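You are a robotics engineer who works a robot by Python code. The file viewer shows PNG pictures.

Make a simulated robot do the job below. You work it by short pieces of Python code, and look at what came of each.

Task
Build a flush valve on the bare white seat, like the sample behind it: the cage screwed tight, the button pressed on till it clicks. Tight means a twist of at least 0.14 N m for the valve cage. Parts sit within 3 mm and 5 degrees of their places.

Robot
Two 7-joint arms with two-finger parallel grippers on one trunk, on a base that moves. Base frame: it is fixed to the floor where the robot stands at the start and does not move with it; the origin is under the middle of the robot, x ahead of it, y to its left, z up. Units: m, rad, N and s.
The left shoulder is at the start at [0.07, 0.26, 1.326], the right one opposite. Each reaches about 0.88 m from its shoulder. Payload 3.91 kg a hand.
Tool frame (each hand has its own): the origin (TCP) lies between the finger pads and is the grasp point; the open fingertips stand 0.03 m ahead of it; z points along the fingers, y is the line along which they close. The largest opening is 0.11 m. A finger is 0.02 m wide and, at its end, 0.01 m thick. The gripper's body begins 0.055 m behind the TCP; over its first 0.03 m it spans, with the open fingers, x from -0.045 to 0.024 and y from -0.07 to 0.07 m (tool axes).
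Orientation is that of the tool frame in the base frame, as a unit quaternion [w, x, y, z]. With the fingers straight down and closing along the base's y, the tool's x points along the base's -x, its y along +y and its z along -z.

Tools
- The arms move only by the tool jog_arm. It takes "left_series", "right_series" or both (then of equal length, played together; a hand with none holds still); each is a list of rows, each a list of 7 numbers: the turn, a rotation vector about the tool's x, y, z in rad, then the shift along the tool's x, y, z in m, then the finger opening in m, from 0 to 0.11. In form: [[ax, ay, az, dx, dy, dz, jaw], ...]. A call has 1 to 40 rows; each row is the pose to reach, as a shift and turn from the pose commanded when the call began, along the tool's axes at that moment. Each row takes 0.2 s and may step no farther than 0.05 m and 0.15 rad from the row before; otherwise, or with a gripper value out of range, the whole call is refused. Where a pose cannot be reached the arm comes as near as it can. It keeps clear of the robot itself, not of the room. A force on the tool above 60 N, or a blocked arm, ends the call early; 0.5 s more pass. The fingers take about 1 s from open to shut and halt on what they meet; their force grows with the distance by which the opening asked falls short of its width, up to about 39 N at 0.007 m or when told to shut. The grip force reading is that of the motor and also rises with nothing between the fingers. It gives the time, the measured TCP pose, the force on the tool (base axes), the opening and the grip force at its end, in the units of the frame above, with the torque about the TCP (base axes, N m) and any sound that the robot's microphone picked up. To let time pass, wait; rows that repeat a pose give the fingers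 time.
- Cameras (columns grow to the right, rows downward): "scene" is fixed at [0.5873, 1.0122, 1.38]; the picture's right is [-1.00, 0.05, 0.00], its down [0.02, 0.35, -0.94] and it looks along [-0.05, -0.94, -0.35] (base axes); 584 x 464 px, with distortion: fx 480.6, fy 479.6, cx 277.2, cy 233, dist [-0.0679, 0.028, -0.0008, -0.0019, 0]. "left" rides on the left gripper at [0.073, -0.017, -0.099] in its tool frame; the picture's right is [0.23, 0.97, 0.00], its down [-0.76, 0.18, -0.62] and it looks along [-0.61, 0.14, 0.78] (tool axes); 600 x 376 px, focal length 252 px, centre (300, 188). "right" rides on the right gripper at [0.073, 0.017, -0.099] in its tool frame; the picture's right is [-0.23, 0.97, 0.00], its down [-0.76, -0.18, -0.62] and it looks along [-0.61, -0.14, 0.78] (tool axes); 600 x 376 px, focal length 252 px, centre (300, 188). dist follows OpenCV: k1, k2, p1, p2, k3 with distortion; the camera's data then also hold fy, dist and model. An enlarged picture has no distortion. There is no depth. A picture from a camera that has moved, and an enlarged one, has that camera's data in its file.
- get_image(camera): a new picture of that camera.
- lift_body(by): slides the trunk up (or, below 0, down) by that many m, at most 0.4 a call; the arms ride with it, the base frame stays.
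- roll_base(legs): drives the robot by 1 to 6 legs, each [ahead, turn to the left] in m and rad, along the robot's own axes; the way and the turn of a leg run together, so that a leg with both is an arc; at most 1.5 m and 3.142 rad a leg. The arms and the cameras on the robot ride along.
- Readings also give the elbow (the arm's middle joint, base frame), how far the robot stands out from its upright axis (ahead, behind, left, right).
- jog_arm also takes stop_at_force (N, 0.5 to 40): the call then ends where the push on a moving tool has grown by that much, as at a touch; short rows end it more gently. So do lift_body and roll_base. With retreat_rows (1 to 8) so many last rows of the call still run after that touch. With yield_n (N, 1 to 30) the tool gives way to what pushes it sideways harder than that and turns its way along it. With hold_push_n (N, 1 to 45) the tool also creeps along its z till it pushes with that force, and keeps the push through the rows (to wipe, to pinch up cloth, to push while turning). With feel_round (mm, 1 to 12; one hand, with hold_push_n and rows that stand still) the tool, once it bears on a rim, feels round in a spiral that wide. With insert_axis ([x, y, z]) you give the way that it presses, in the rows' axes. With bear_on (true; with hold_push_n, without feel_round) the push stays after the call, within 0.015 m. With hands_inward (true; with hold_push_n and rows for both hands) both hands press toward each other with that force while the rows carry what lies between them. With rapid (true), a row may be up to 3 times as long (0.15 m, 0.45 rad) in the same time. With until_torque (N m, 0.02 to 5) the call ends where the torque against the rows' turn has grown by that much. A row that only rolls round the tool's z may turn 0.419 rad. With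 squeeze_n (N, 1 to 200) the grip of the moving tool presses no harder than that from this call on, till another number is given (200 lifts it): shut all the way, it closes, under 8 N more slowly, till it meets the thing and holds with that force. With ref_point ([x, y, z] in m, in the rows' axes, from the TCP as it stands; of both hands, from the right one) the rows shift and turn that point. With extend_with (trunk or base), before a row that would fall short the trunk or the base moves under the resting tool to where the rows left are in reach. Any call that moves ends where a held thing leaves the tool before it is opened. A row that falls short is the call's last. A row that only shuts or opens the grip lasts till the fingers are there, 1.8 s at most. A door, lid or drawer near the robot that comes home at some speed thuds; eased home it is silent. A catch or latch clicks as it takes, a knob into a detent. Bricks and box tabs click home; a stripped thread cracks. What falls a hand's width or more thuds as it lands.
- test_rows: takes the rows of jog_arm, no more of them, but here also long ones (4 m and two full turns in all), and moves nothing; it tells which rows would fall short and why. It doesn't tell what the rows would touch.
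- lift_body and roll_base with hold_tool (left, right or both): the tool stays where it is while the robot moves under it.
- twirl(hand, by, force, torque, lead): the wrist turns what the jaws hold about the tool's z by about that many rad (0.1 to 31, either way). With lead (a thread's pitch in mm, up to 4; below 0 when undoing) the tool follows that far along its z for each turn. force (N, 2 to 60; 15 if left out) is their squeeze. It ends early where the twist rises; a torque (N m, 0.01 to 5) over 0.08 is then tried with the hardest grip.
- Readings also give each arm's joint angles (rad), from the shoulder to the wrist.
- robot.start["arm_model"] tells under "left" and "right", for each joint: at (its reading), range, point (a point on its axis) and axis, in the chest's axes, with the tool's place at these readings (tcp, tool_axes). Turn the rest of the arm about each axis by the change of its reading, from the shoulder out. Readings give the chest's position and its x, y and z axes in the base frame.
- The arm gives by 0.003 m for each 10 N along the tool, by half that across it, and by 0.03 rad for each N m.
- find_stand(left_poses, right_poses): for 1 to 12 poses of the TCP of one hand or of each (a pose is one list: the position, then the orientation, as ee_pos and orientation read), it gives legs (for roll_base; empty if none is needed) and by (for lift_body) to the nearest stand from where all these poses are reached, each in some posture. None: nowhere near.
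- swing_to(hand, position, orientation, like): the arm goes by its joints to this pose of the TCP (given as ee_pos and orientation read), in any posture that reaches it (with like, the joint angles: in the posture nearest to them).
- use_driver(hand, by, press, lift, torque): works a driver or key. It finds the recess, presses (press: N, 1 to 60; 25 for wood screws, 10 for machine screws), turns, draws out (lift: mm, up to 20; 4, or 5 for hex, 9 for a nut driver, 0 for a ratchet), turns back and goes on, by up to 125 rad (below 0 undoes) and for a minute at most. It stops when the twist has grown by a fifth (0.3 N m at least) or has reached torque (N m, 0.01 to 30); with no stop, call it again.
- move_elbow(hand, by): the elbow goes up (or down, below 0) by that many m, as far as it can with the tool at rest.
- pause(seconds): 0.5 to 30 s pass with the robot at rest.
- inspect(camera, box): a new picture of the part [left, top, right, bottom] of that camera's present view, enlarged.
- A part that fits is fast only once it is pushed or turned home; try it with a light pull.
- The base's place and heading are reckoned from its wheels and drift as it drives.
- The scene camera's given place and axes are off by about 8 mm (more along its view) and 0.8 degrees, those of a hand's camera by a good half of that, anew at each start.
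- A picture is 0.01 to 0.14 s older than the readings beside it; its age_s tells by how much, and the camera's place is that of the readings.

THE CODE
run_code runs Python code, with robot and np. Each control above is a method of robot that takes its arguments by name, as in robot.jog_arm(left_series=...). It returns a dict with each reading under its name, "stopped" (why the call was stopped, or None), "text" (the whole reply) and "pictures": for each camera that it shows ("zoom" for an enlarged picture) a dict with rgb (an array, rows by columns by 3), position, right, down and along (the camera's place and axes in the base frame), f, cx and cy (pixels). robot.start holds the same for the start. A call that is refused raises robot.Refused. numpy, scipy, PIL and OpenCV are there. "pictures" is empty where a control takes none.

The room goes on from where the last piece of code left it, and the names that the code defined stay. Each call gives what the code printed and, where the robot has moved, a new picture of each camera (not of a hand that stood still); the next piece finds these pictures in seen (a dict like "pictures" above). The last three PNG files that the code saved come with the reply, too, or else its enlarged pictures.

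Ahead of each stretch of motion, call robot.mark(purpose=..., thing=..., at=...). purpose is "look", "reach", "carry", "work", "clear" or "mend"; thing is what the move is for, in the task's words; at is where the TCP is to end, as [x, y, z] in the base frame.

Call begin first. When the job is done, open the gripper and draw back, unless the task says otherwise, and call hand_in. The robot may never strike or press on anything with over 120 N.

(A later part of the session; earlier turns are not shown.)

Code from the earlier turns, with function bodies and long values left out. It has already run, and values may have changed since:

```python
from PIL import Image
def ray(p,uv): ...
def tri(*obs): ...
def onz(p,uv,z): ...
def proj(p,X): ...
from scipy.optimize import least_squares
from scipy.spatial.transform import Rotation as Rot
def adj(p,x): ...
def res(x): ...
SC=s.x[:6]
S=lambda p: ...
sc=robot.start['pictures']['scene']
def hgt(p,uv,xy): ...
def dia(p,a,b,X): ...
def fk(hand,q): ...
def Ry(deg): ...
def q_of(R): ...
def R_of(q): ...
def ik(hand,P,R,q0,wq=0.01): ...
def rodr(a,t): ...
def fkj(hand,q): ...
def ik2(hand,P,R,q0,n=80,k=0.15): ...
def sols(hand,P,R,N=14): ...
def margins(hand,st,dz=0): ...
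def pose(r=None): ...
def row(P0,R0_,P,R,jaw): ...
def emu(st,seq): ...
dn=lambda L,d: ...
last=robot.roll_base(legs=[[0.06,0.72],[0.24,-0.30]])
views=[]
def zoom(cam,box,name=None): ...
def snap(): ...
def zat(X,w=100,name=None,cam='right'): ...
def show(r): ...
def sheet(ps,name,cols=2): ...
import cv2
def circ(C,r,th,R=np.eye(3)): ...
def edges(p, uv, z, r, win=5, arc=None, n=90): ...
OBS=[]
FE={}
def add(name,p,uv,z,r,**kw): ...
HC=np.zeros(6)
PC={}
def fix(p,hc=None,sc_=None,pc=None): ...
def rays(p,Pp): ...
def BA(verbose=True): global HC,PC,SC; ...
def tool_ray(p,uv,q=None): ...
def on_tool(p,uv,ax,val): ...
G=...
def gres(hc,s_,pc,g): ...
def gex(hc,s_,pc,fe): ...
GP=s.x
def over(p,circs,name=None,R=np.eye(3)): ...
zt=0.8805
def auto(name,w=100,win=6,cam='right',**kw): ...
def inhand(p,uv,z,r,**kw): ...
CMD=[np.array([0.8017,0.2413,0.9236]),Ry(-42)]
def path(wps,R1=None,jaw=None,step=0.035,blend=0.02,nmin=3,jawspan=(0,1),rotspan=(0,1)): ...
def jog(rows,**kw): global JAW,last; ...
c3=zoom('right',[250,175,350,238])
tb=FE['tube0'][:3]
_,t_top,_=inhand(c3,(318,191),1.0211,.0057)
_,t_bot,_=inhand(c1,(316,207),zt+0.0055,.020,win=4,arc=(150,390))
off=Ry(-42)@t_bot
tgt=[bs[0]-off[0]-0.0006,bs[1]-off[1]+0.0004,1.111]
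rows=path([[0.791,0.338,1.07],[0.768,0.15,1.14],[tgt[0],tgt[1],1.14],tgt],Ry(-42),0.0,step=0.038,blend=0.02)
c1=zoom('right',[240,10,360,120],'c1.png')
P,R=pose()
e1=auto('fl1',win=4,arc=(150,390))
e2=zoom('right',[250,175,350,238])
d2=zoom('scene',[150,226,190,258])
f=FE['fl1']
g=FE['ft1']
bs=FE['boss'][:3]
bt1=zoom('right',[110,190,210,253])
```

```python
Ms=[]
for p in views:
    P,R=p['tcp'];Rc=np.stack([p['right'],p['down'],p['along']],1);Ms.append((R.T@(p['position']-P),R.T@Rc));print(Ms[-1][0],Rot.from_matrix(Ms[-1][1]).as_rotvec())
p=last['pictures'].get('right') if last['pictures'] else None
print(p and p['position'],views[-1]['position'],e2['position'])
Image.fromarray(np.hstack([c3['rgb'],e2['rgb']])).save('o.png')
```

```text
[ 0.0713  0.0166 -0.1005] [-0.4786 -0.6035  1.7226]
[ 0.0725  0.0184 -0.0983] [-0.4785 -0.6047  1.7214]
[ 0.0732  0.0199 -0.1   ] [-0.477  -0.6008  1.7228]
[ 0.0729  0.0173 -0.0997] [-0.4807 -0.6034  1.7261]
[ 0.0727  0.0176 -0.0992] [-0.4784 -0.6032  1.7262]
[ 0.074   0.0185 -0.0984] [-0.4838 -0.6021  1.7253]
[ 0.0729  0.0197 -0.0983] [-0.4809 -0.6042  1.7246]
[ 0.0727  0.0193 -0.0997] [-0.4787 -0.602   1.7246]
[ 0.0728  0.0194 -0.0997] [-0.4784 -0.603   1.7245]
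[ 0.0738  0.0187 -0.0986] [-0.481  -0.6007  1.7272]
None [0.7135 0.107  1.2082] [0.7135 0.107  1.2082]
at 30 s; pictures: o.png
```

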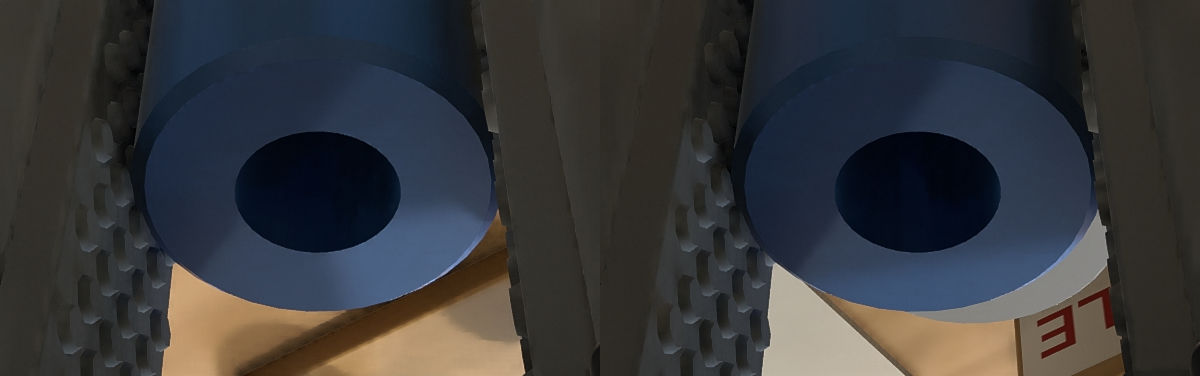

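```python
al=np.array([-0.6064,-0.1408,0.7826]);al/=np.linalg.norm(al);ri=np.array([-0.2262,0.9741,0]);ri-=al*(ri@al);ri/=np.linalg.norm(ri)
MR=np.stack([ri,np.cross(al,ri),al],1);MP=np.array([0.07306,0.01697,-0.099]);print(MR.T)
def tcp_of(p):
    R=Rot.from_matrix(np.stack([p['right'],p['down'],p['along']],1)@MR.T).as_matrix();return p['position']-R@MP,R
for p in views: p['read']=p['tcp'];p['tcp']=tcp_of(p);print(p['tcp'][0],p['read'][0],p['tcp'][1][:,2],'%.2f'%np.degrees(np.arctan2(-p['tcp'][1][1,0],-p['tcp'][1][0,0])))
for p in [o[1] for o in OBS]+[g_[0] for g_ in G]+[e1,e2,c3,bt1]:
    if 'stop' in p: p['tcp']=views[p['stop']]['tcp']
def snap():
    r=robot.get_image(camera='right');p=r['pictures']['right'];p['cam']='right';p['read']=pose();p['tcp']=tcp_of(p);p['stop']=len(views);views.append(p)
    P,R=p['tcp'];print('  tcp by camera',P,'err mm',((P-CMD[0])*1e3).round(1),'mrad',(Rot.from_matrix(R@CMD[1].T).as_rotvec()*1e3).round(0));return p
def zoom(cam,box,name=None):
    r=robot.inspect(camera=cam,box=[int(round(b)) for b in box]);p=r['pictures']['zoom'];p['cam']=cam;p['tcp']=views[-1]['tcp'];p['stop']=len(views)-1
    if name: Image.fromarray(p['rgb']).save(name)
    return p
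s=least_squares(lambda g:gres(HC,SC,PC,g),GP,x_scale=1e-3);GP=s.x;GJ=s.jac;GJi=np.linalg.pinv(GJ)
BA();print({k:(v*1e3).round(1) for k,v in PC.items()})
P,R=views[-1]['tcp']
inhand(c3,(318,191),FE['tube0'][2],.0057);inhand(e2,(318,191),FE['tube0'][2]-c3['tcp'][0][2]+P[2],.0057);print(R.T@(FE['fl1'][:3]-P))
```

```text
[[-0.2262  0.9741 -0.    ]
 [-0.7623 -0.177  -0.6225]
 [-0.6064 -0.1408  0.7826]]
[0.5831 0.1503 1.2709] [0.5812 0.15   1.2693] [ 0.0013  0.0017 -1.    ] 22.12
[0.7666 0.2345 1.0841] [0.7652 0.2339 1.0846] [ 0.0012 -0.0009 -1.    ] -35.26
[0.8047 0.2442 0.9214] [0.8032 0.2417 0.9205] [-0.004  -0.0026 -1.    ] -35.89
[0.8019 0.2428 0.9247] [0.8014 0.2429 0.9238] [ 0.0031 -0.0007 -1.    ] -42.14
[0.7556 0.0469 1.0232] [0.755  0.0469 1.0229] [ 0.0011 -0.0004 -1.    ] -42.15
[0.756  0.0489 1.0093] [0.7553 0.0472 1.0097] [ 0.0037  0.0007 -1.    ] -42.05
[0.7562 0.0493 0.9504] [0.7541 0.0476 0.9509] [ 0.003  -0.0017 -1.    ] -42.07
[0.7935 0.3452 1.0029] [0.7917 0.3438 1.0022] [ 0.0022 -0.0025 -1.    ] -42.04
[0.7937 0.3452 1.0035] [0.7919 0.3438 1.0027] [ 0.0019 -0.0033 -1.    ] -42.06
[0.7567 0.0453 1.1095] [0.756  0.0435 1.1098] [ 0.0046 -0.0008 -1.    ] -42.14
  off th1 right 0 0.29
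cost 50.6 HC [-0.0039 -0.0012  0.0056  0.0068 -0.0013  0.0043] +- [0.0004 0.0001 0.0008 0.0006 0.0011 0.0009] 
SC [-0.0052  0.003  -0.0048  0.0099 -0.0012 -0.0114]
boss [0.7559 0.0479 0.9203 0.0223] [0.0003 0.0003 0.0008]
fl1 [0.7571 0.0445 0.9928 0.0202] [0.0003 0.0003 0.0008]
float0 [0.8832 0.3192 0.9207 0.0136] [0.0004 0.0004 0.0008]
ft1 [0.757  0.0446 0.9927 0.013 ] [0.0003 0.0004 0.0008]
pin [0.756  0.0479 0.9802 0.003 ] [0.0003 0.0004 0.0008]
s1 [0.7274 0.1062 0.8933 0.0037] [0.0003 0.0003 0.0008]
s2 [0.6977 0.0194 0.8931 0.0038] [0.0003 0.0003 0.0008]
s3 [0.8144 0.0765 0.8931 0.0037] [0.0003 0.0003 0.0008]
s4 [ 0.7846 -0.0105  0.8932  0.0037] [0.0004 0.0004 0.0008]
th1 [0.9448 0.2911 0.9276 0.0107] [0.0012 0.0004 0.0015]
th3 [0.9119 0.1929 0.9266 0.0106] [0.0007 0.0004 0.0011]
tube0 [0.793  0.3437 1.0206 0.0057] [0.0003 0.0003 0.0008]
washer0 [0.8034 0.2418 0.8996 0.0056] [0.0003 0.0003 0.0008]
washer1 [0.7562 0.0471 0.9985 0.0056] [0.0003 0.0003 0.0008]
{0: array([ 0. ,  0. , -0.4,  0.3,  0.9, -0.9]), 1: array([-0.1,  0.2,  0.4,  0.4, -0. , -0. ]), 2: array([-0.2,  0. ,  0.1, -0.4,  0.1,  0.7]), 3: array([ 0.9,  0. , -0.5, -0.2, -0.3,  1.2]), 4: array([ 0.2,  0.3, -0.1,  0.8, -0.5,  0.3]), 5: array([ 0.2,  0.1,  0.1,  0.1, -0.2,  0.1]), 6: array([-0.5, -0.3,  0.3, -0.7,  0.6, -0. ]), 7: array([ 0.1,  0. ,  0.1,  0.1, -0.1, -0.1]), 9: array([-0.5, -0.4, -0. , -1.3,  0.3, -0.2])}
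world [0.7939 0.345  1.0206] tool [-0.0004 -0.     -0.0171] r 0.00574 inl 1.00
world [0.7564 0.0445 1.1266] tool [-0.0004  0.     -0.0171] r 0.00574 inl 1.00
[-0.0003 -0.0007  0.1166]
at 30 s; pictures: none, as the robot has not moved
```

```python
CMD[:]=[np.array([0.7560,0.0457,1.1105]),Rot.from_rotvec([-0.001,-0.0032,0]).as_matrix()@Ry(-42.1)]
tgt=CMD[0]+[-0.0008,0.0033,-0.004]
robot.mark(purpose='carry',thing='blue tube',at=[0.7555,0.049,1.05])
jog(path([tgt],Ry(-42.1),0.0))
v=snap()
def offs(items):
    for n,p,Pp in items:
        q=fix(p);X=np.array([onz(q,u,FE[n][2]) for u in Pp]);s=least_squares(lambda x:np.linalg.norm(X[:,:2]-x[:2],axis=1)-x[2],FE[n][[0,1,3]]);print(n,p['cam'],((s.x-FE[n][[0,1,3]])*1e3).round(2))
ps=[auto('s2',win=8),auto('s3',win=8)];offs(OBS[-2:])
P,R=v['tcp'];f=P+R@[-0.0003,-0.0007,0.1166];bs=FE['boss'][:3];print('foot-pin',(f-bs)[:2]*1e3)
e1=zat(f);d2=zoom('scene',[150,226,190,258])
sheet([over(e1,[(np.r_[bs[:2],f[2]],.0202),(np.r_[bs[:2],f[2]],.013)]),over(d2,[(np.r_[bs[:2],f[2]],.0202),(np.r_[bs[:2],f[2]],.013)])],'o.png')
```

```text
t 30.5 P [0.7548 0.0476 1.1057] z [ 0.0012 -0.0026 -1.    ] yaw -41.9 F [0.9, -0.5, -0.2] T [0.03, 0.0, -0.03] open 0.0253 grip 25.8 q [2.007, 0.723, -2.032, 2.281, -1.243, 0.14, -2.086] stopped None
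  > right joints allow a turn about the tool's z of: [5.061, -0.873]
  cmd [0.7552 0.049  1.1065] err mm [-0.4 -1.4 -0.8] mrad [-3. -1.  3.]
  tcp by camera [0.7561 0.0491 1.1045] err mm [ 0.9  0.1 -2. ] mrad [-2. -1.  1.]
s2 right [0.6972 0.0236 0.8931] r 0.0039 inl 0.99
s3 right [0.8157 0.0822 0.8931] r 0.0038 inl 1.00
s2 right [0.44 0.34 0.07]
s3 right [ 0.26  0.43 -0.02]
foot-pin [0.0762 0.2961]
at 31 s; pictures: scene, right, o.png
```

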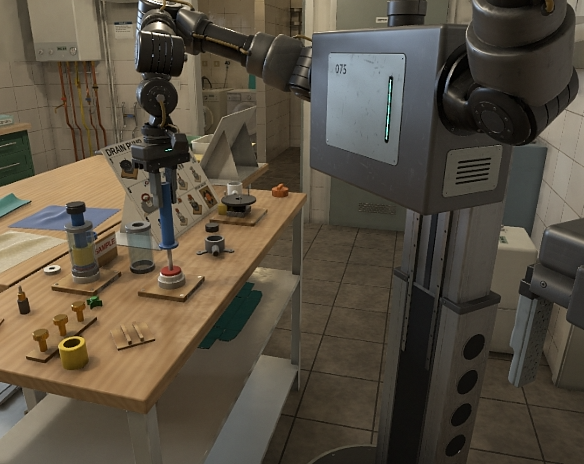

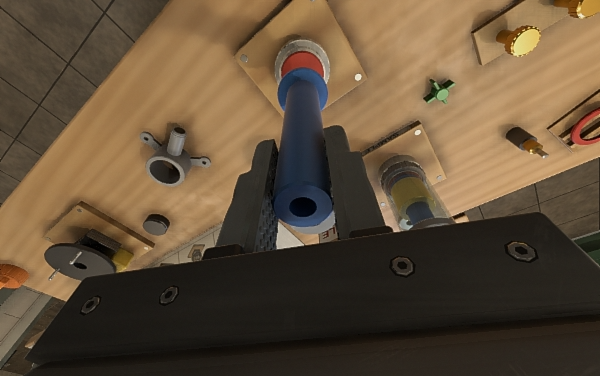

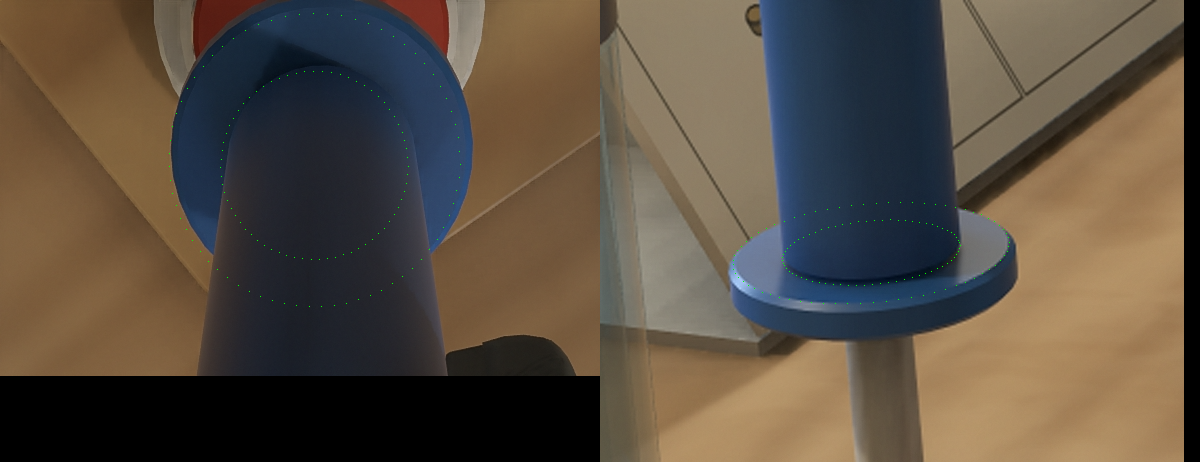

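```python
xy=CMD[0][:2]+[0,-0.0003];z0=CMD[0][2]
robot.mark(purpose='carry',thing='blue tube',at=[xy[0],xy[1],1.05])
rows=[row(*CMD,[xy[0],xy[1],z0-d/1000],CMD[1],0.0) for d in [1,2.5,4,6,9,13,18,23,28,33,38,43,48,52,54.5,56,56.6]]
jog(rows,stop_at_force=7)
v=snap()
c1=zoom('right',[240,30,360,140],'c1.png');c2=zoom('scene',[140,240,200,300],'c2.png')
```

```text
t 34.1 P [0.7548 0.0472 1.0504] z [-0.0012  0.0026 -1.    ] yaw -41.9 F [-0.5, -1.4, -0.8] T [-0.1, -0.09, -0.02] open 0.0253 grip 25.7 q [1.864, 0.717, -2.063, 2.243, -1.203, -0.007, -2.122] stopped None
  > right joints allow a turn about the tool's z of: [5.061, -0.873]
  cmd [0.7552 0.0487 1.0499] err mm [-0.4 -1.5  0.5] mrad [3. 1. 3.]
  tcp by camera [0.756  0.0476 1.0505] err mm [ 0.8 -1.1  0.6] mrad [ 1. -0.  0.]
at 34 s; pictures: scene, right, c1.png, c2.png
```

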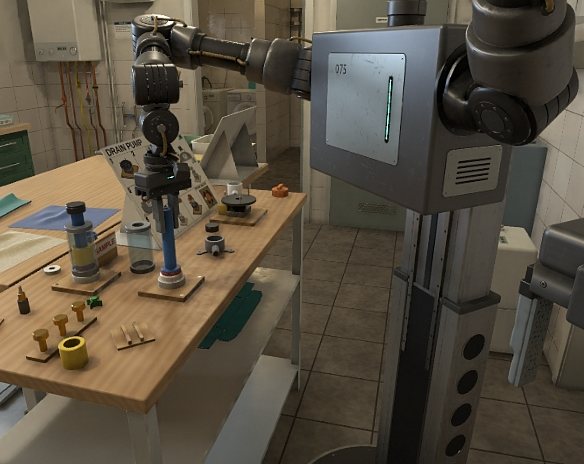

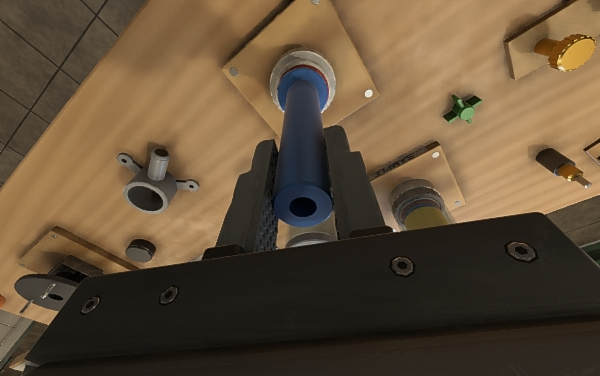

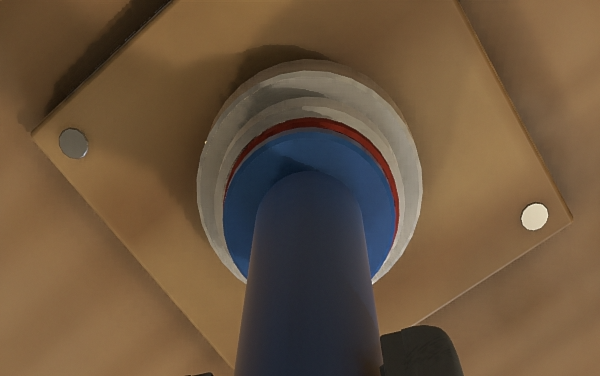

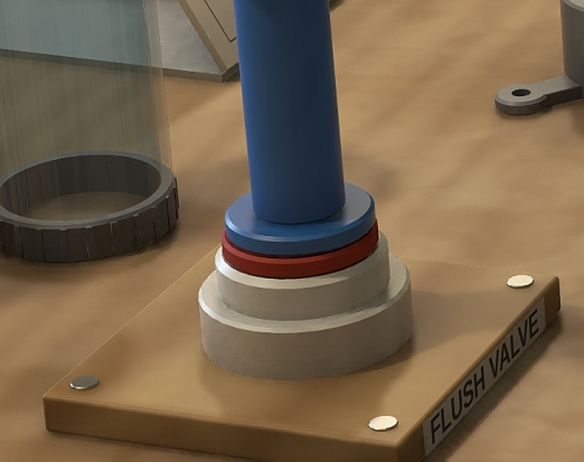

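```python
bt2=zoom('right',[90,218,190,281])
jog([row(*CMD,CMD[0]-[0,0,d],CMD[1],0.0) for d in (0.001,0.002)],stop_at_force=4)
robot.mark(purpose='clear',thing='blue tube',at=list(CMD[0]))
jog([row(*CMD,CMD[0],CMD[1],0.042)])
v=snap();FE['tubeT']=np.array([0.756,0.048,1.0665,0.0057])
e1=auto('tubeT',win=25);d2=zoom('scene',[145,165,185,200])
fl=FE['float0'][:3];tgt=[fl[0]-0.0005,fl[1]-0.0005,0.9425]
robot.mark(purpose='reach',thing='yellow float',at=tgt)
rows=path([[CMD[0][0],CMD[0][1],1.13],[0.79,0.13,1.12],[tgt[0],tgt[1],1.02],tgt],Ry(-42.1),0.064,step=0.04,blend=0.017,jawspan=(0.05,0.4));print(len(rows),robot.test_rows(right_series=rows)['text'])
jog(rows)
v=snap()
c1=zoom('right',[200,60,400,230]);c2=zoom('scene',[35,305,115,385]);d3=zoom('scene',[110,170,230,300])
sheet([c1,c2,e1,d3],'o.png')
```

```text
t 35.1 P [0.7549 0.0472 1.0502] z [-0.0012  0.0026 -1.    ] yaw -41.9 F [0.5, -0.1, 0.7] T [-0.12, -0.12, 0.01] open 0.0253 grip 25.2 q [1.873, 0.712, -2.082, 2.241, -1.187, -0.007, -2.124] stopped stopped in row 2 (right hand): the force on the tool changed by as much as was asked; the commanded pose now lies on the row's line, as far along as the tool got
  > right joints allow a turn about the tool's z of: [5.061, -0.873]
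  > stopped in row 2 (right hand): the force on the tool changed by as much as was asked; the commanded pose now lies on the row's line, as far along as the tool got
  cmd [0.7552 0.0487 1.0499] err mm [-0.3 -1.5  0.3] mrad [3. 1. 3.]
t 35.8 P [0.7541 0.0488 1.0493] z [ 0.0007  0.0019 -1.    ] yaw -41.9 F [0.0, -0.6, 0.5] T [-0.02, 0.02, 0.0] open 0.0424 grip 0.0 q [1.871, 0.707, -2.08, 2.243, -1.187, -0.009, -2.119] stopped None
  > right joints allow a turn about the tool's z of: [5.061, -0.873]
  cmd [0.7552 0.0487 1.0499] err mm [-1.1  0.1 -0.6] mrad [ 2. -1.  3.]
  tcp by camera [0.7544 0.0496 1.0489] err mm [-0.8  0.9 -1. ] mrad [-1.  1.  3.]
tubeT right [0.7564 0.0485 1.0665] r 0.0061 inl 1.00
18 every row is in reach
t 39.7 P [0.8821 0.3197 0.9432] z [-0.0019  0.0007 -1.    ] yaw -42.1 F [-0.7, 0.8, 0.8] T [0.0, 0.0, 0.0] open 0.0645 grip 0.1 q [1.545, -0.127, -2.26, 0.796, -1.023, 0.44, -2.536] stopped None
  > right joints allow a turn about the tool's z of: [6.283, -0.698]
  cmd [0.8827 0.3187 0.9425] err mm [-0.6  1.   0.7] mrad [1. 2. 0.]
  tcp by camera [0.8835 0.3205 0.9419] err mm [ 0.9  1.8 -0.6] mrad [ 1.  2. -1.]
at 40 s; pictures: scene, right, o.png
```

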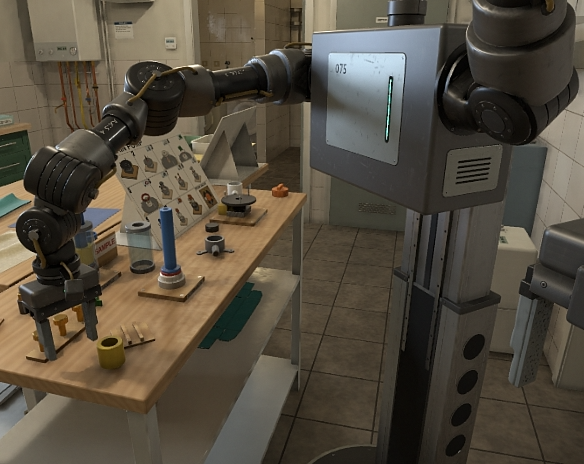

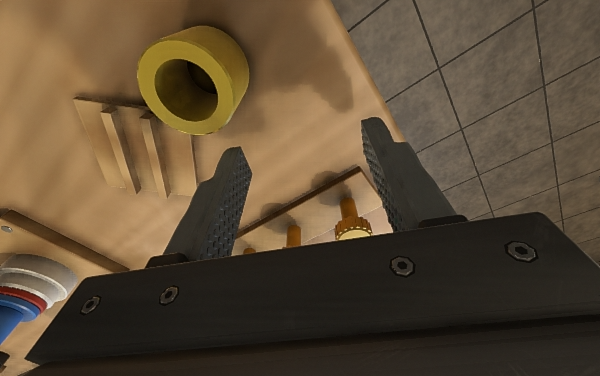

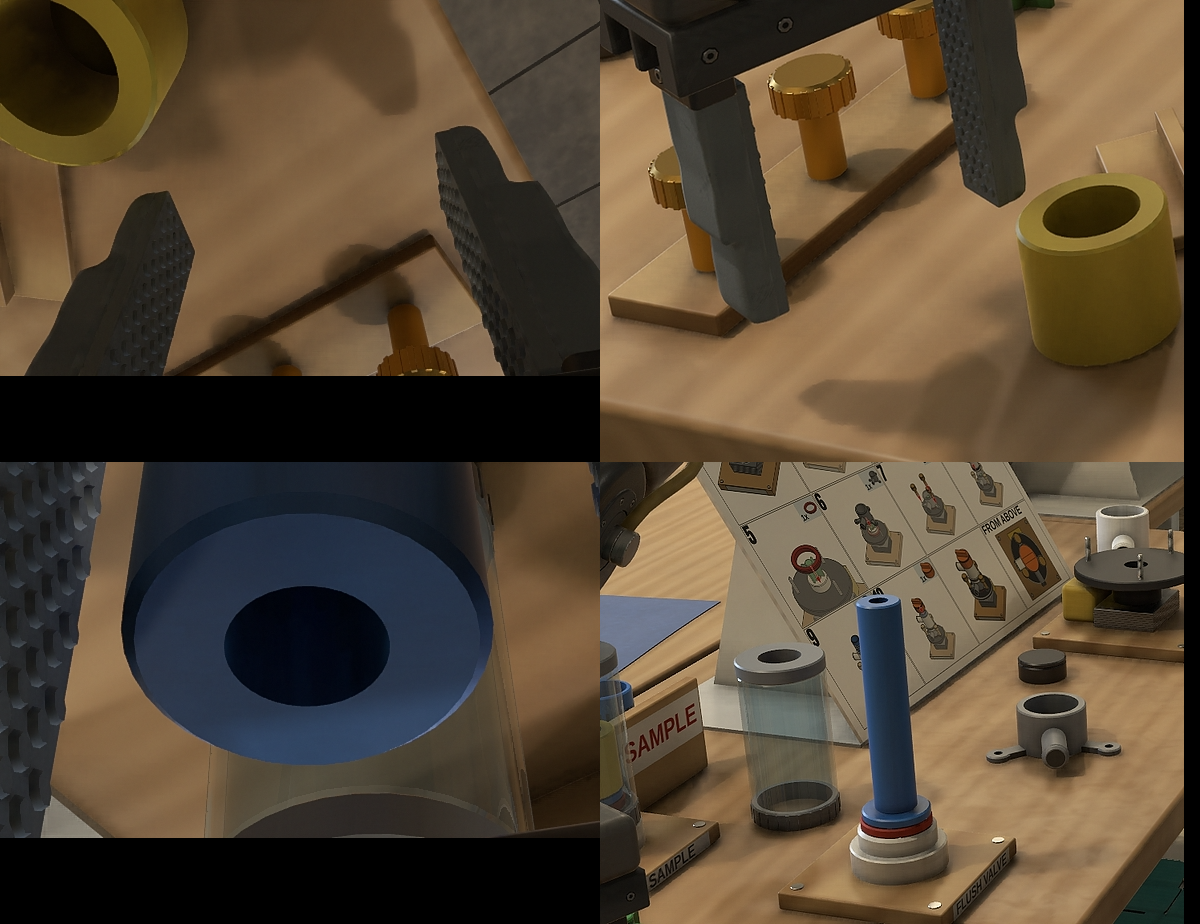

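```python
OBS[:]=[o for o in OBS if o[0]!='tubeT']
g1=zoom('right',[110,20,280,140]);g2=zoom('scene',[80,320,160,380])
v=views[-1];c=onz(fix(v),(186,90),0.9207);print(c)
FE['float1']=np.r_[c,0.0136]
add('float1',g1,proj(fix(g1),c),c[2],.0136,win=8);add('float1',g2,proj(fix(g2),c),c[2],.0136,win=8);offs(OBS[-2:])
now=robot.get_image(camera='scene')['pictures']['scene']['rgb']
A=cv2.resize(sc['rgb'][150:410,0:320],None,fx=2,fy=2,interpolation=cv2.INTER_CUBIC);B_=cv2.resize(now[150:410,0:320],None,fx=2,fy=2,interpolation=cv2.INTER_CUBIC)
sheet([A,B_,np.clip(cv2.absdiff(A,B_).astype(int)*3,0,255).astype(np.uint8)],'d.png');sheet([g1,g2],'o.png')
```

```text
[0.8207 0.3196 0.9207]
float1 right [0.819  0.3203 0.9207] r 0.0144 inl 1.00
float1 scene [0.8393 0.2972 0.9207] r 0.0142 inl 1.00
float1 right [ 0.63 -0.85  0.17]
float1 scene [-0.26 -0.06  0.18]
at 40 s; pictures: d.png, o.png
```

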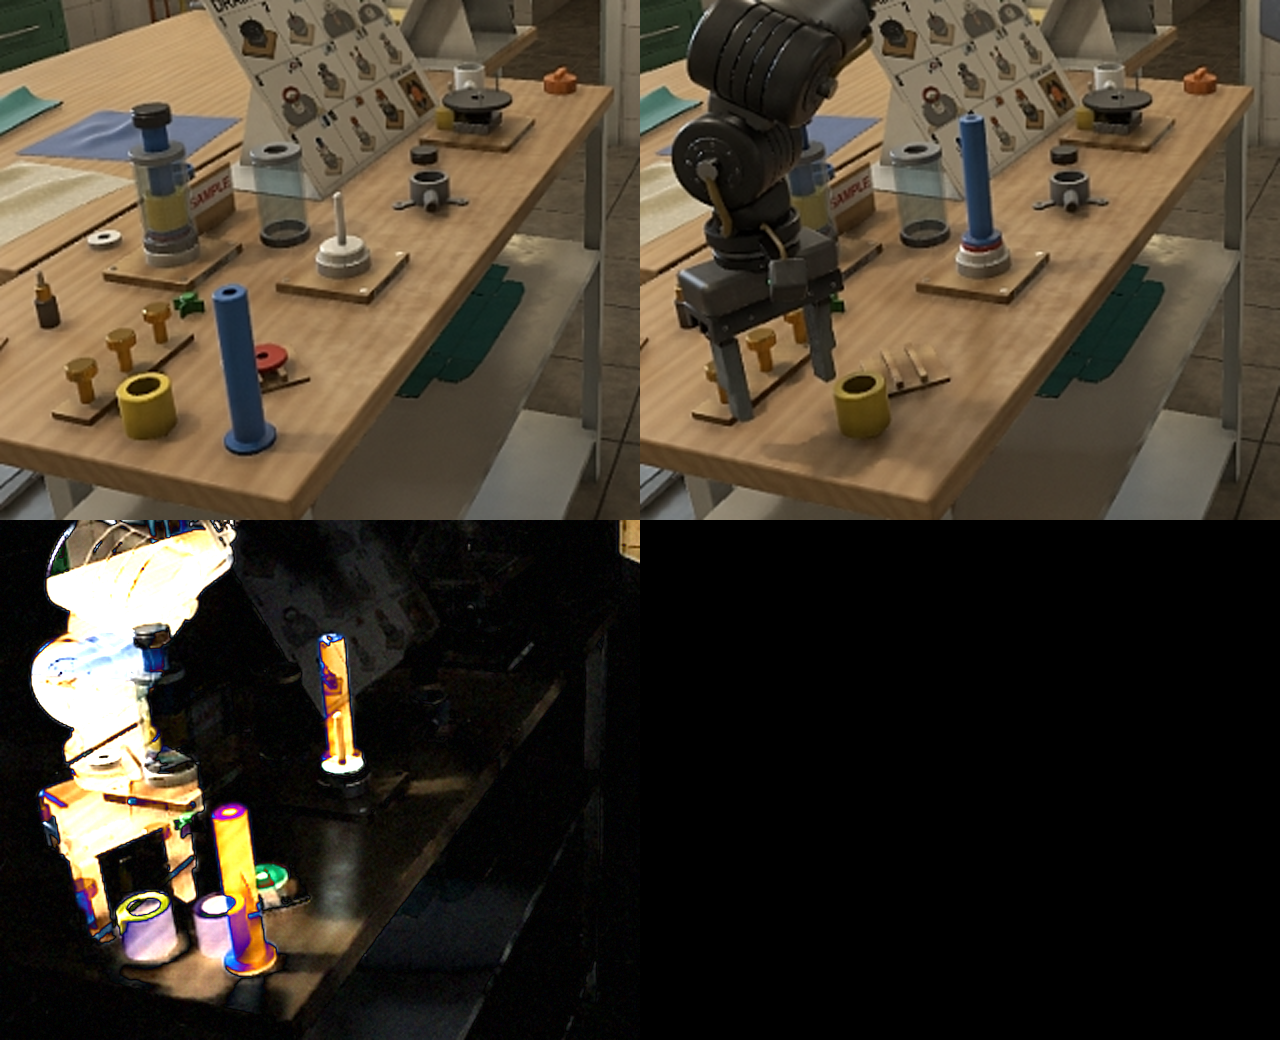

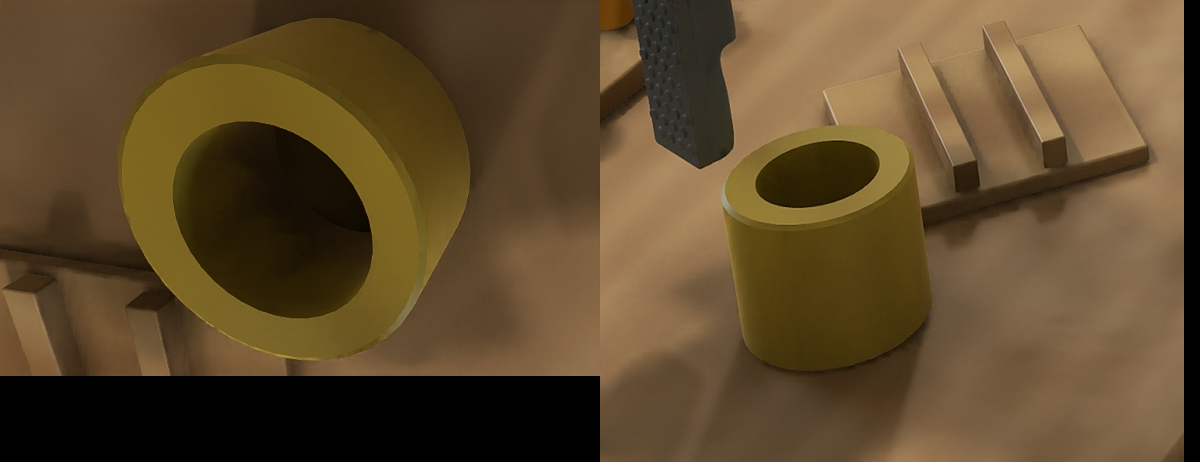

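```python
BA(['float1','boss'])
fl=FE['float1'][:3];tgt=[fl[0]-0.001,fl[1]-0.0015,0.9430]
robot.mark(purpose='reach',thing='yellow float',at=tgt)
rows=path([[CMD[0][0],CMD[0][1],0.977],[tgt[0],tgt[1],0.977],tgt],Ry(-42.1),0.064,step=0.02,blend=0.009);print(len(rows))
jog(rows)
v=snap()
e1=auto('float1',110,win=10);offs(OBS[-1:]);P,R=v['tcp'];print('in tool',R.T@(FE['float1'][:3]-P))
c2=zoom('scene',[75,310,155,380]);sheet([e1,c2],'o.png')
```

```text
off th1 right 0 0.29
cost 52.6 HC [-0.004  -0.0012  0.0057  0.0069 -0.0012  0.0044] +- [0.0004 0.0001 0.0008 0.0006 0.001  0.0009] 
SC [-0.0052  0.0031 -0.0048  0.0098 -0.0013 -0.0114]
boss [0.756  0.0479 0.9203 0.0223] [0.0003 0.0003 0.0008]
float1 [0.821  0.3182 0.9197 0.0139] [0.0003 0.0006 0.0009]
10
t 41.9 P [0.8173 0.3178 0.9423] z [-0.0019  0.0007 -1.    ] yaw -42.1 F [-0.1, -0.8, -0.2] T [-0.02, 0.02, -0.01] open 0.0645 grip 0.1 q [1.58, -0.038, -2.129, 1.171, -1.051, 0.218, -2.328] stopped None
  > right joints allow a turn about the tool's z of: [5.585, -0.873]
  cmd [0.82   0.3167 0.943 ] err mm [-2.7  1.1 -0.7] mrad [1. 2. 0.]
  tcp by camera [0.818  0.3193 0.9437] err mm [-2.   2.6  0.7] mrad [ 1.  1. -1.]
float1 right [0.8213 0.3207 0.9197] r 0.0146 inl 1.00
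float1 right [-0.35  0.79  0.09]
in tool [-0.0031  0.0012  0.024 ]
at 42 s; pictures: scene, right, o.png
```

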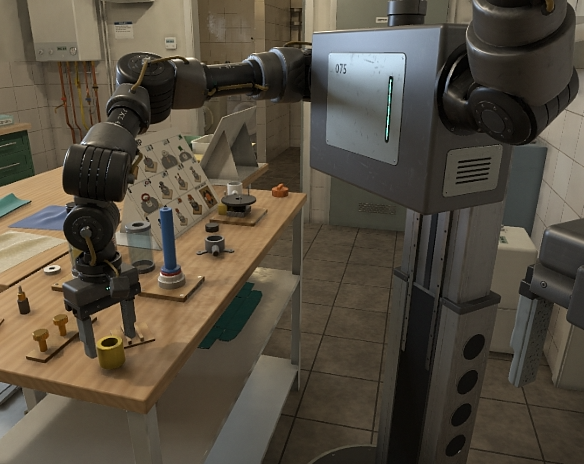

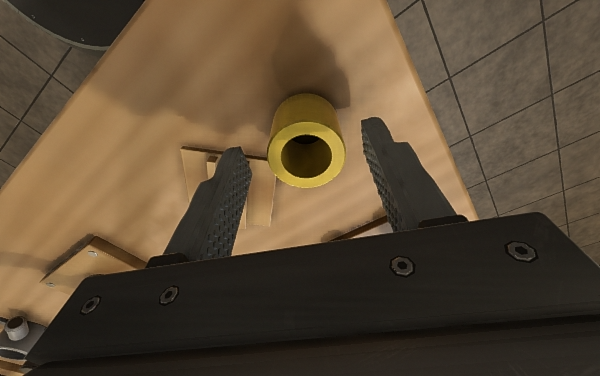

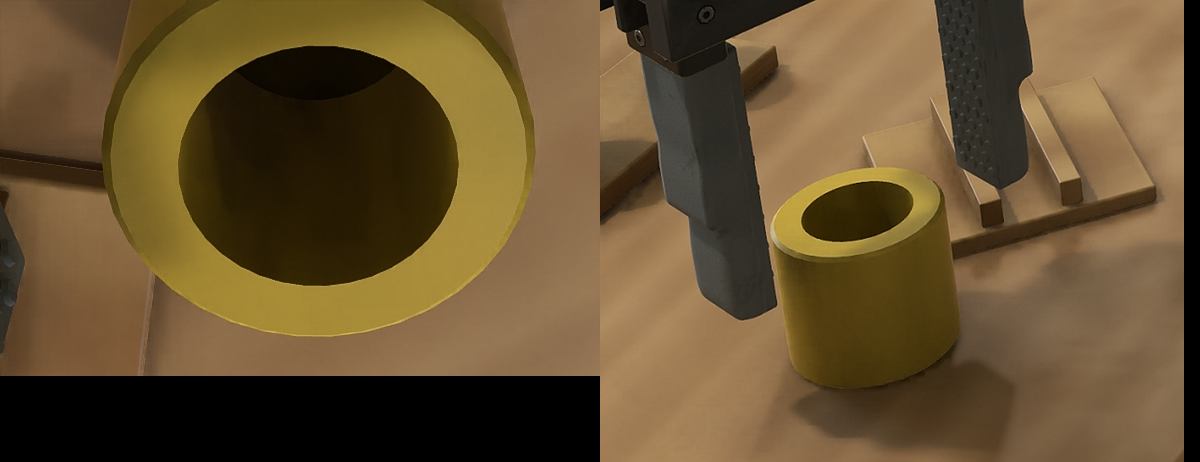

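```python
tgt=CMD[0]+[0.003,-0.0006,-0.0025]
robot.mark(purpose='reach',thing='yellow float',at=list(tgt))
jog([row(*CMD,tgt,CMD[1],0.054),row(*CMD,tgt,CMD[1],0.0),row(*CMD,tgt,CMD[1],0.0)],squeeze_n=18)
v=snap();e1=zoom('right',[250,105,360,195]);d1=zoom('scene',[145,190,185,225])
_,f_top,_=inhand(e1,proj(fix(e1),FE['float1'][:3]),0.9203,.0138,win=10)
FE['tubeT']=np.array([0.756,0.048,1.0665,0.0057]);add('tubeT',d1,proj(fix(d1),FE['tubeT'][:3]),1.0665,.0057,win=6);offs(OBS[-1:])
sheet([e1,over(d1,[(FE['tubeT'][:3],.0057),(FE['tubeT'][:3],.012)])],'o.png')
assert 0.038<last['right_opening']<0.046
tgt=[0.756,0.049,1.0665+(v['tcp'][0][2]-0.8805)+0.009]
robot.mark(purpose='carry',thing='yellow float',at=tgt)
rows=path([[CMD[0][0],CMD[0][1]-0.005,1.01],[0.78,0.16,1.17],[tgt[0],tgt[1],1.17],tgt],Ry(-42.1),0.0,step=0.038,blend=0.02);print(len(rows))
jog(rows)
v=snap()
c1=zoom('right',[220,10,390,200]);c2=zoom('scene',[130,165,200,235]);sheet([c1,c2],'c.png')
```

```text
t 43.9 P [0.8197 0.3166 0.9404] z [-0.0019  0.0007 -1.    ] yaw -42.1 F [-0.2, 0.4, 0.9] T [0.01, -0.03, 0.01] open 0.0413 grip 15.3 q [1.576, -0.037, -2.135, 1.162, -1.047, 0.22, -2.337] stopped None
  > right joints allow a turn about the tool's z of: [5.585, -0.873]
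  cmd [0.823  0.3161 0.9405] err mm [-3.3  0.5 -0.1] mrad [1. 2. 0.]
  tcp by camera [0.8209 0.3169 0.9408] err mm [-2.1  0.8  0.3] mrad [-1.  1. -1.]
world [0.8201 0.3175 0.9203] tool [ 0.0011 -0.      0.0205] r 0.01388 inl 1.00
tubeT scene [0.7797 0.     1.0665] r 0.0060 inl 0.92
tubeT scene [-0.72  1.51 -0.03]
18
t 47.8 P [0.7537 0.0492 1.1353] z [-0.0019  0.0007 -1.    ] yaw -42.1 F [-0.4, -0.6, 0.3] T [-0.02, -0.01, 0.03] open 0.0413 grip 14.9 q [2.1, 0.721, -2.04, 2.286, -1.236, 0.229, -2.082] stopped None
  > right joints allow a turn about the tool's z of: [5.061, -0.873]
  cmd [0.756  0.049  1.1358] err mm [-2.3  0.2 -0.5] mrad [1. 2. 0.]
  tcp by camera [0.7559 0.0483 1.1364] err mm [-0.1 -0.7  0.7] mrad [-0.  4. -2.]
at 48 s; pictures: scene, right, o.png, c.png
```

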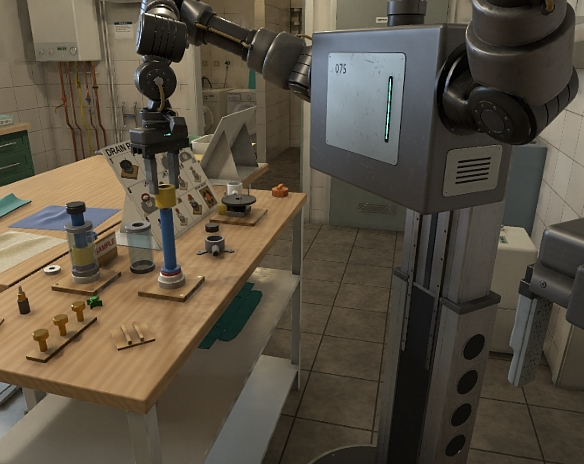

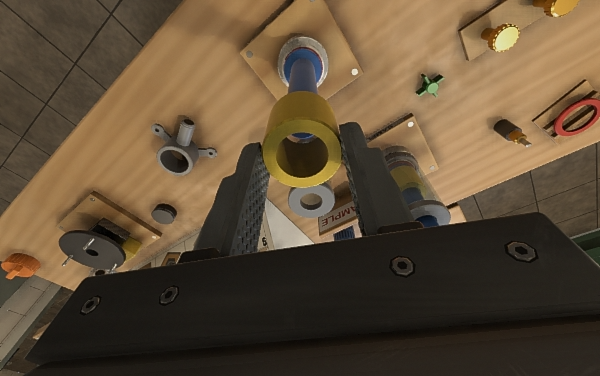

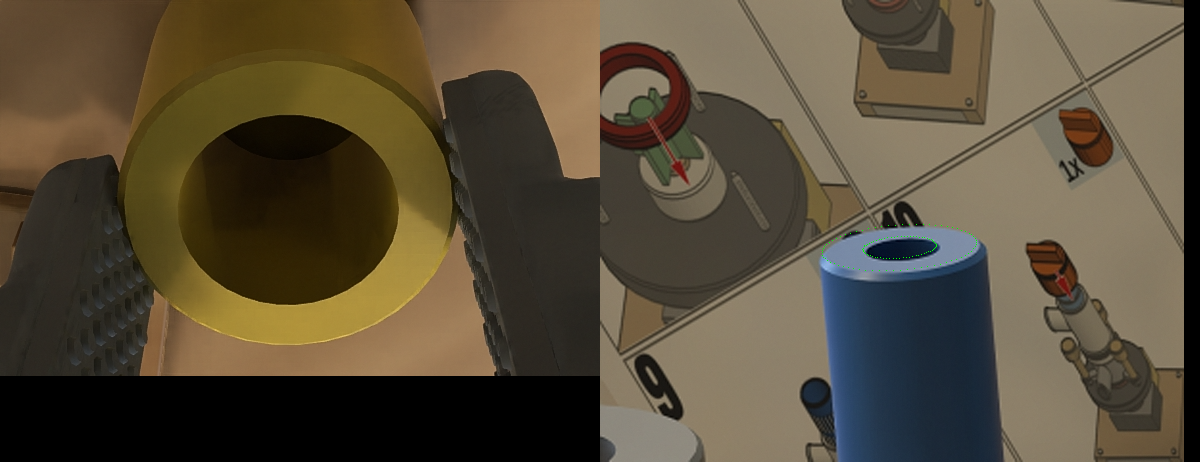

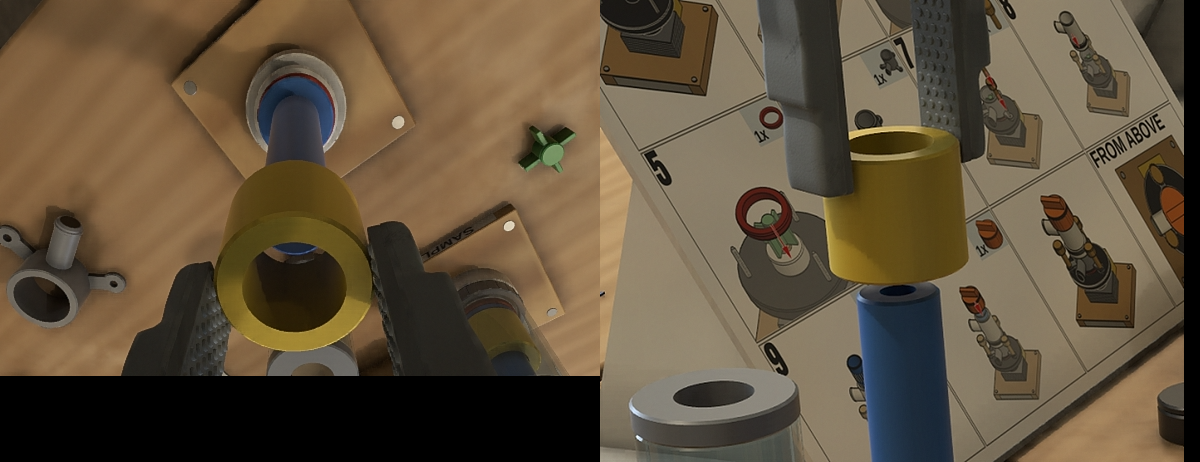

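```python
ps=[auto('s2',win=8),auto('s3',win=8)]
P,R=v['tcp'];ft=P+R@f_top;fb=P+R@(f_top+[0,0,0.04])
e1=zoom('right',[252,100,352,163]);e2=zoom('right',[250,105,360,195]);d2=zoom('scene',[145,180,189,220])
k1=zoom('right',[262,168,362,231]);k2=zoom('scene',[115,215,160,250]);k3=zoom('right',[115,182,215,245]);k4=zoom('scene',[192,212,232,244])
cg=onz(fix(v),(310,199),zt+0.114);FE['cage0']=np.r_[cg,0.014];print(cg)
add('cage0',k1,proj(fix(k1),cg),cg[2],.014,win=8);add('cage0',k2,proj(fix(k2),cg),cg[2],.014,win=12)
bt=onz(fix(v),(163,216),zt+0.018);FE['btn0']=np.r_[bt,0.0185];print(bt)
BA(['cage0','boss']);print(PC[len(views)-1])
inhand(e2,proj(fix(e2),ft),ft[2],.0138,win=8)
tT=np.array([0.7553,0.0482,1.066])
print('float bottom',fb)
sheet([over(e1,[(fb,.0139),(tT,.012)]),over(d2,[(fb+[0,0,.001],.0215),(tT,.012)]),over(k1,[(FE['cage0'][:3],.014),(FE['cage0'][:3],.028)]),over(k2,[(FE['cage0'][:3],.014),(FE['cage0'][:3],.028)]),over(k3,[(bt,.0185)]),over(k4,[(bt,.0185)])],'o.png')
```

```text
s2 right [0.6975 0.0221 0.8931] r 0.0039 inl 0.93
s3 right [0.8167 0.0808 0.8931] r 0.0038 inl 1.00
[ 0.8399 -0.0569  0.9945]
cage0 right [ 0.8417 -0.0557  0.9945] r 0.0130 inl 0.47
cage0 scene [ 0.8705 -0.1059  0.9945] r 0.0147 inl 0.90
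[ 0.6908 -0.3144  0.8985]
  off washer0 right 0 0.28
  off th1 right 0 0.33
  off s3 scene None 0.39
  off s2 right 16 0.31
  off s3 right 16 0.49
  off cage0 right 16 0.6
  off cage0 scene 16 0.37
cost 136.1 HC [-0.0039 -0.0012  0.0055  0.0066 -0.0008  0.0036] +- [0.0004 0.0001 0.0008 0.0006 0.001  0.0009] 
SC [-0.0012 -0.0005 -0.006   0.0107  0.0002 -0.0144]
boss [0.756  0.0478 0.9196 0.0224] [0.0003 0.0003 0.0008]
cage0 [ 0.8407 -0.0557  0.9944  0.0134] [0.0004 0.0006 0.0009]
[ 0.0001  0.0011  0.0004 -0.0001  0.0023  0.0047]
world [0.7552 0.0502 1.116 ] tool [0.0012 0.0001 0.0205] r 0.01389 inl 0.99
float bottom [0.7549 0.049  1.076 ]
at 48 s; pictures: o.png
```

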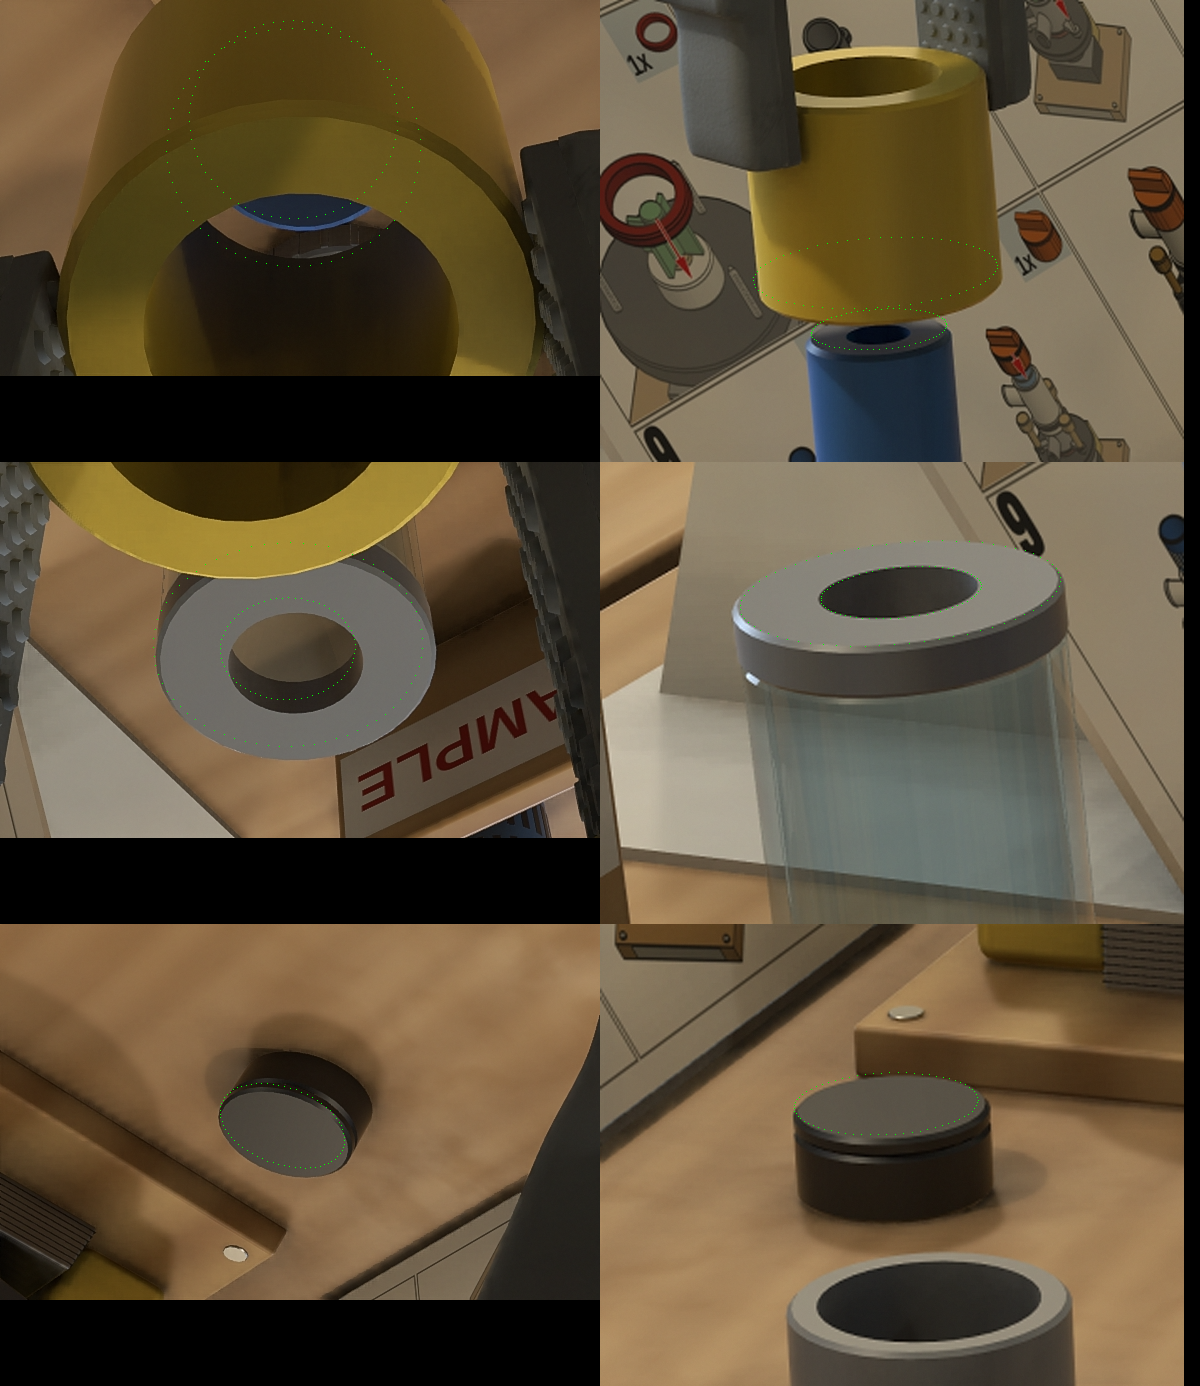

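```python
add('cage0',k1,(296,200),cg[2],.0144,win=3)
add('btn0',k3,(285,207),bt[2],.019,win=3);add('btn0',k4,(292,183),bt[2],.019,win=3)
BA(['cage0','boss','btn0','tubeT']);print(PC[len(views)-1])
ftw,_,_=inhand(e2,proj(fix(e2),ft),ft[2],.0138,win=8)
tT=np.array([0.7553,0.0482,1.066]);fb2=fb+ftw-ft;print(fb2)
sheet([over(e1,[(fb2,.0139),(tT,.012)]),over(d2,[(fb2+[0,0,.001],.0215),(tT,.012)]),over(k1,[(FE['cage0'][:3],.014),(FE['cage0'][:3],.028)]),over(c1,[(tT-[0,0,.04],.013),(tT-[0,0,.134],.013)])],'o.png')
```

```text
cage0 right [ 0.8463 -0.0579  0.9945] r 0.0144 inl 1.00
btn0 right [ 0.6917 -0.316   0.8985] r 0.0201 inl 1.00
btn0 scene [ 0.7154 -0.3731  0.8985] r 0.0198 inl 0.77
  off th1 right 0 0.29
cost 66.2 HC [-0.0039 -0.0012  0.0055  0.007  -0.001   0.0042] +- [0.0004 0.0001 0.0008 0.0006 0.001  0.0009] 
SC [-0.0057  0.0041 -0.0046  0.0095 -0.0013 -0.0111]
boss [0.756  0.0478 0.9203 0.0224] [0.0003 0.0003 0.0008]
btn0 [ 0.6906 -0.3128  0.8999  0.0191] [0.0005 0.0011 0.001 ]
cage0 [ 0.8424 -0.0577  0.995   0.014 ] [0.0004 0.0004 0.0009]
tubeT [0.7533 0.0603 1.0702 0.0056] [0.0281 0.1566 0.05  ]
[-0.0002  0.0003 -0.0008  0.0022  0.001   0.0002]
world [0.7543 0.05   1.116 ] tool [ 0.0011 -0.      0.0205] r 0.01389 inl 0.99
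[0.7542 0.05   1.076 ]
at 48 s; pictures: o.png
```

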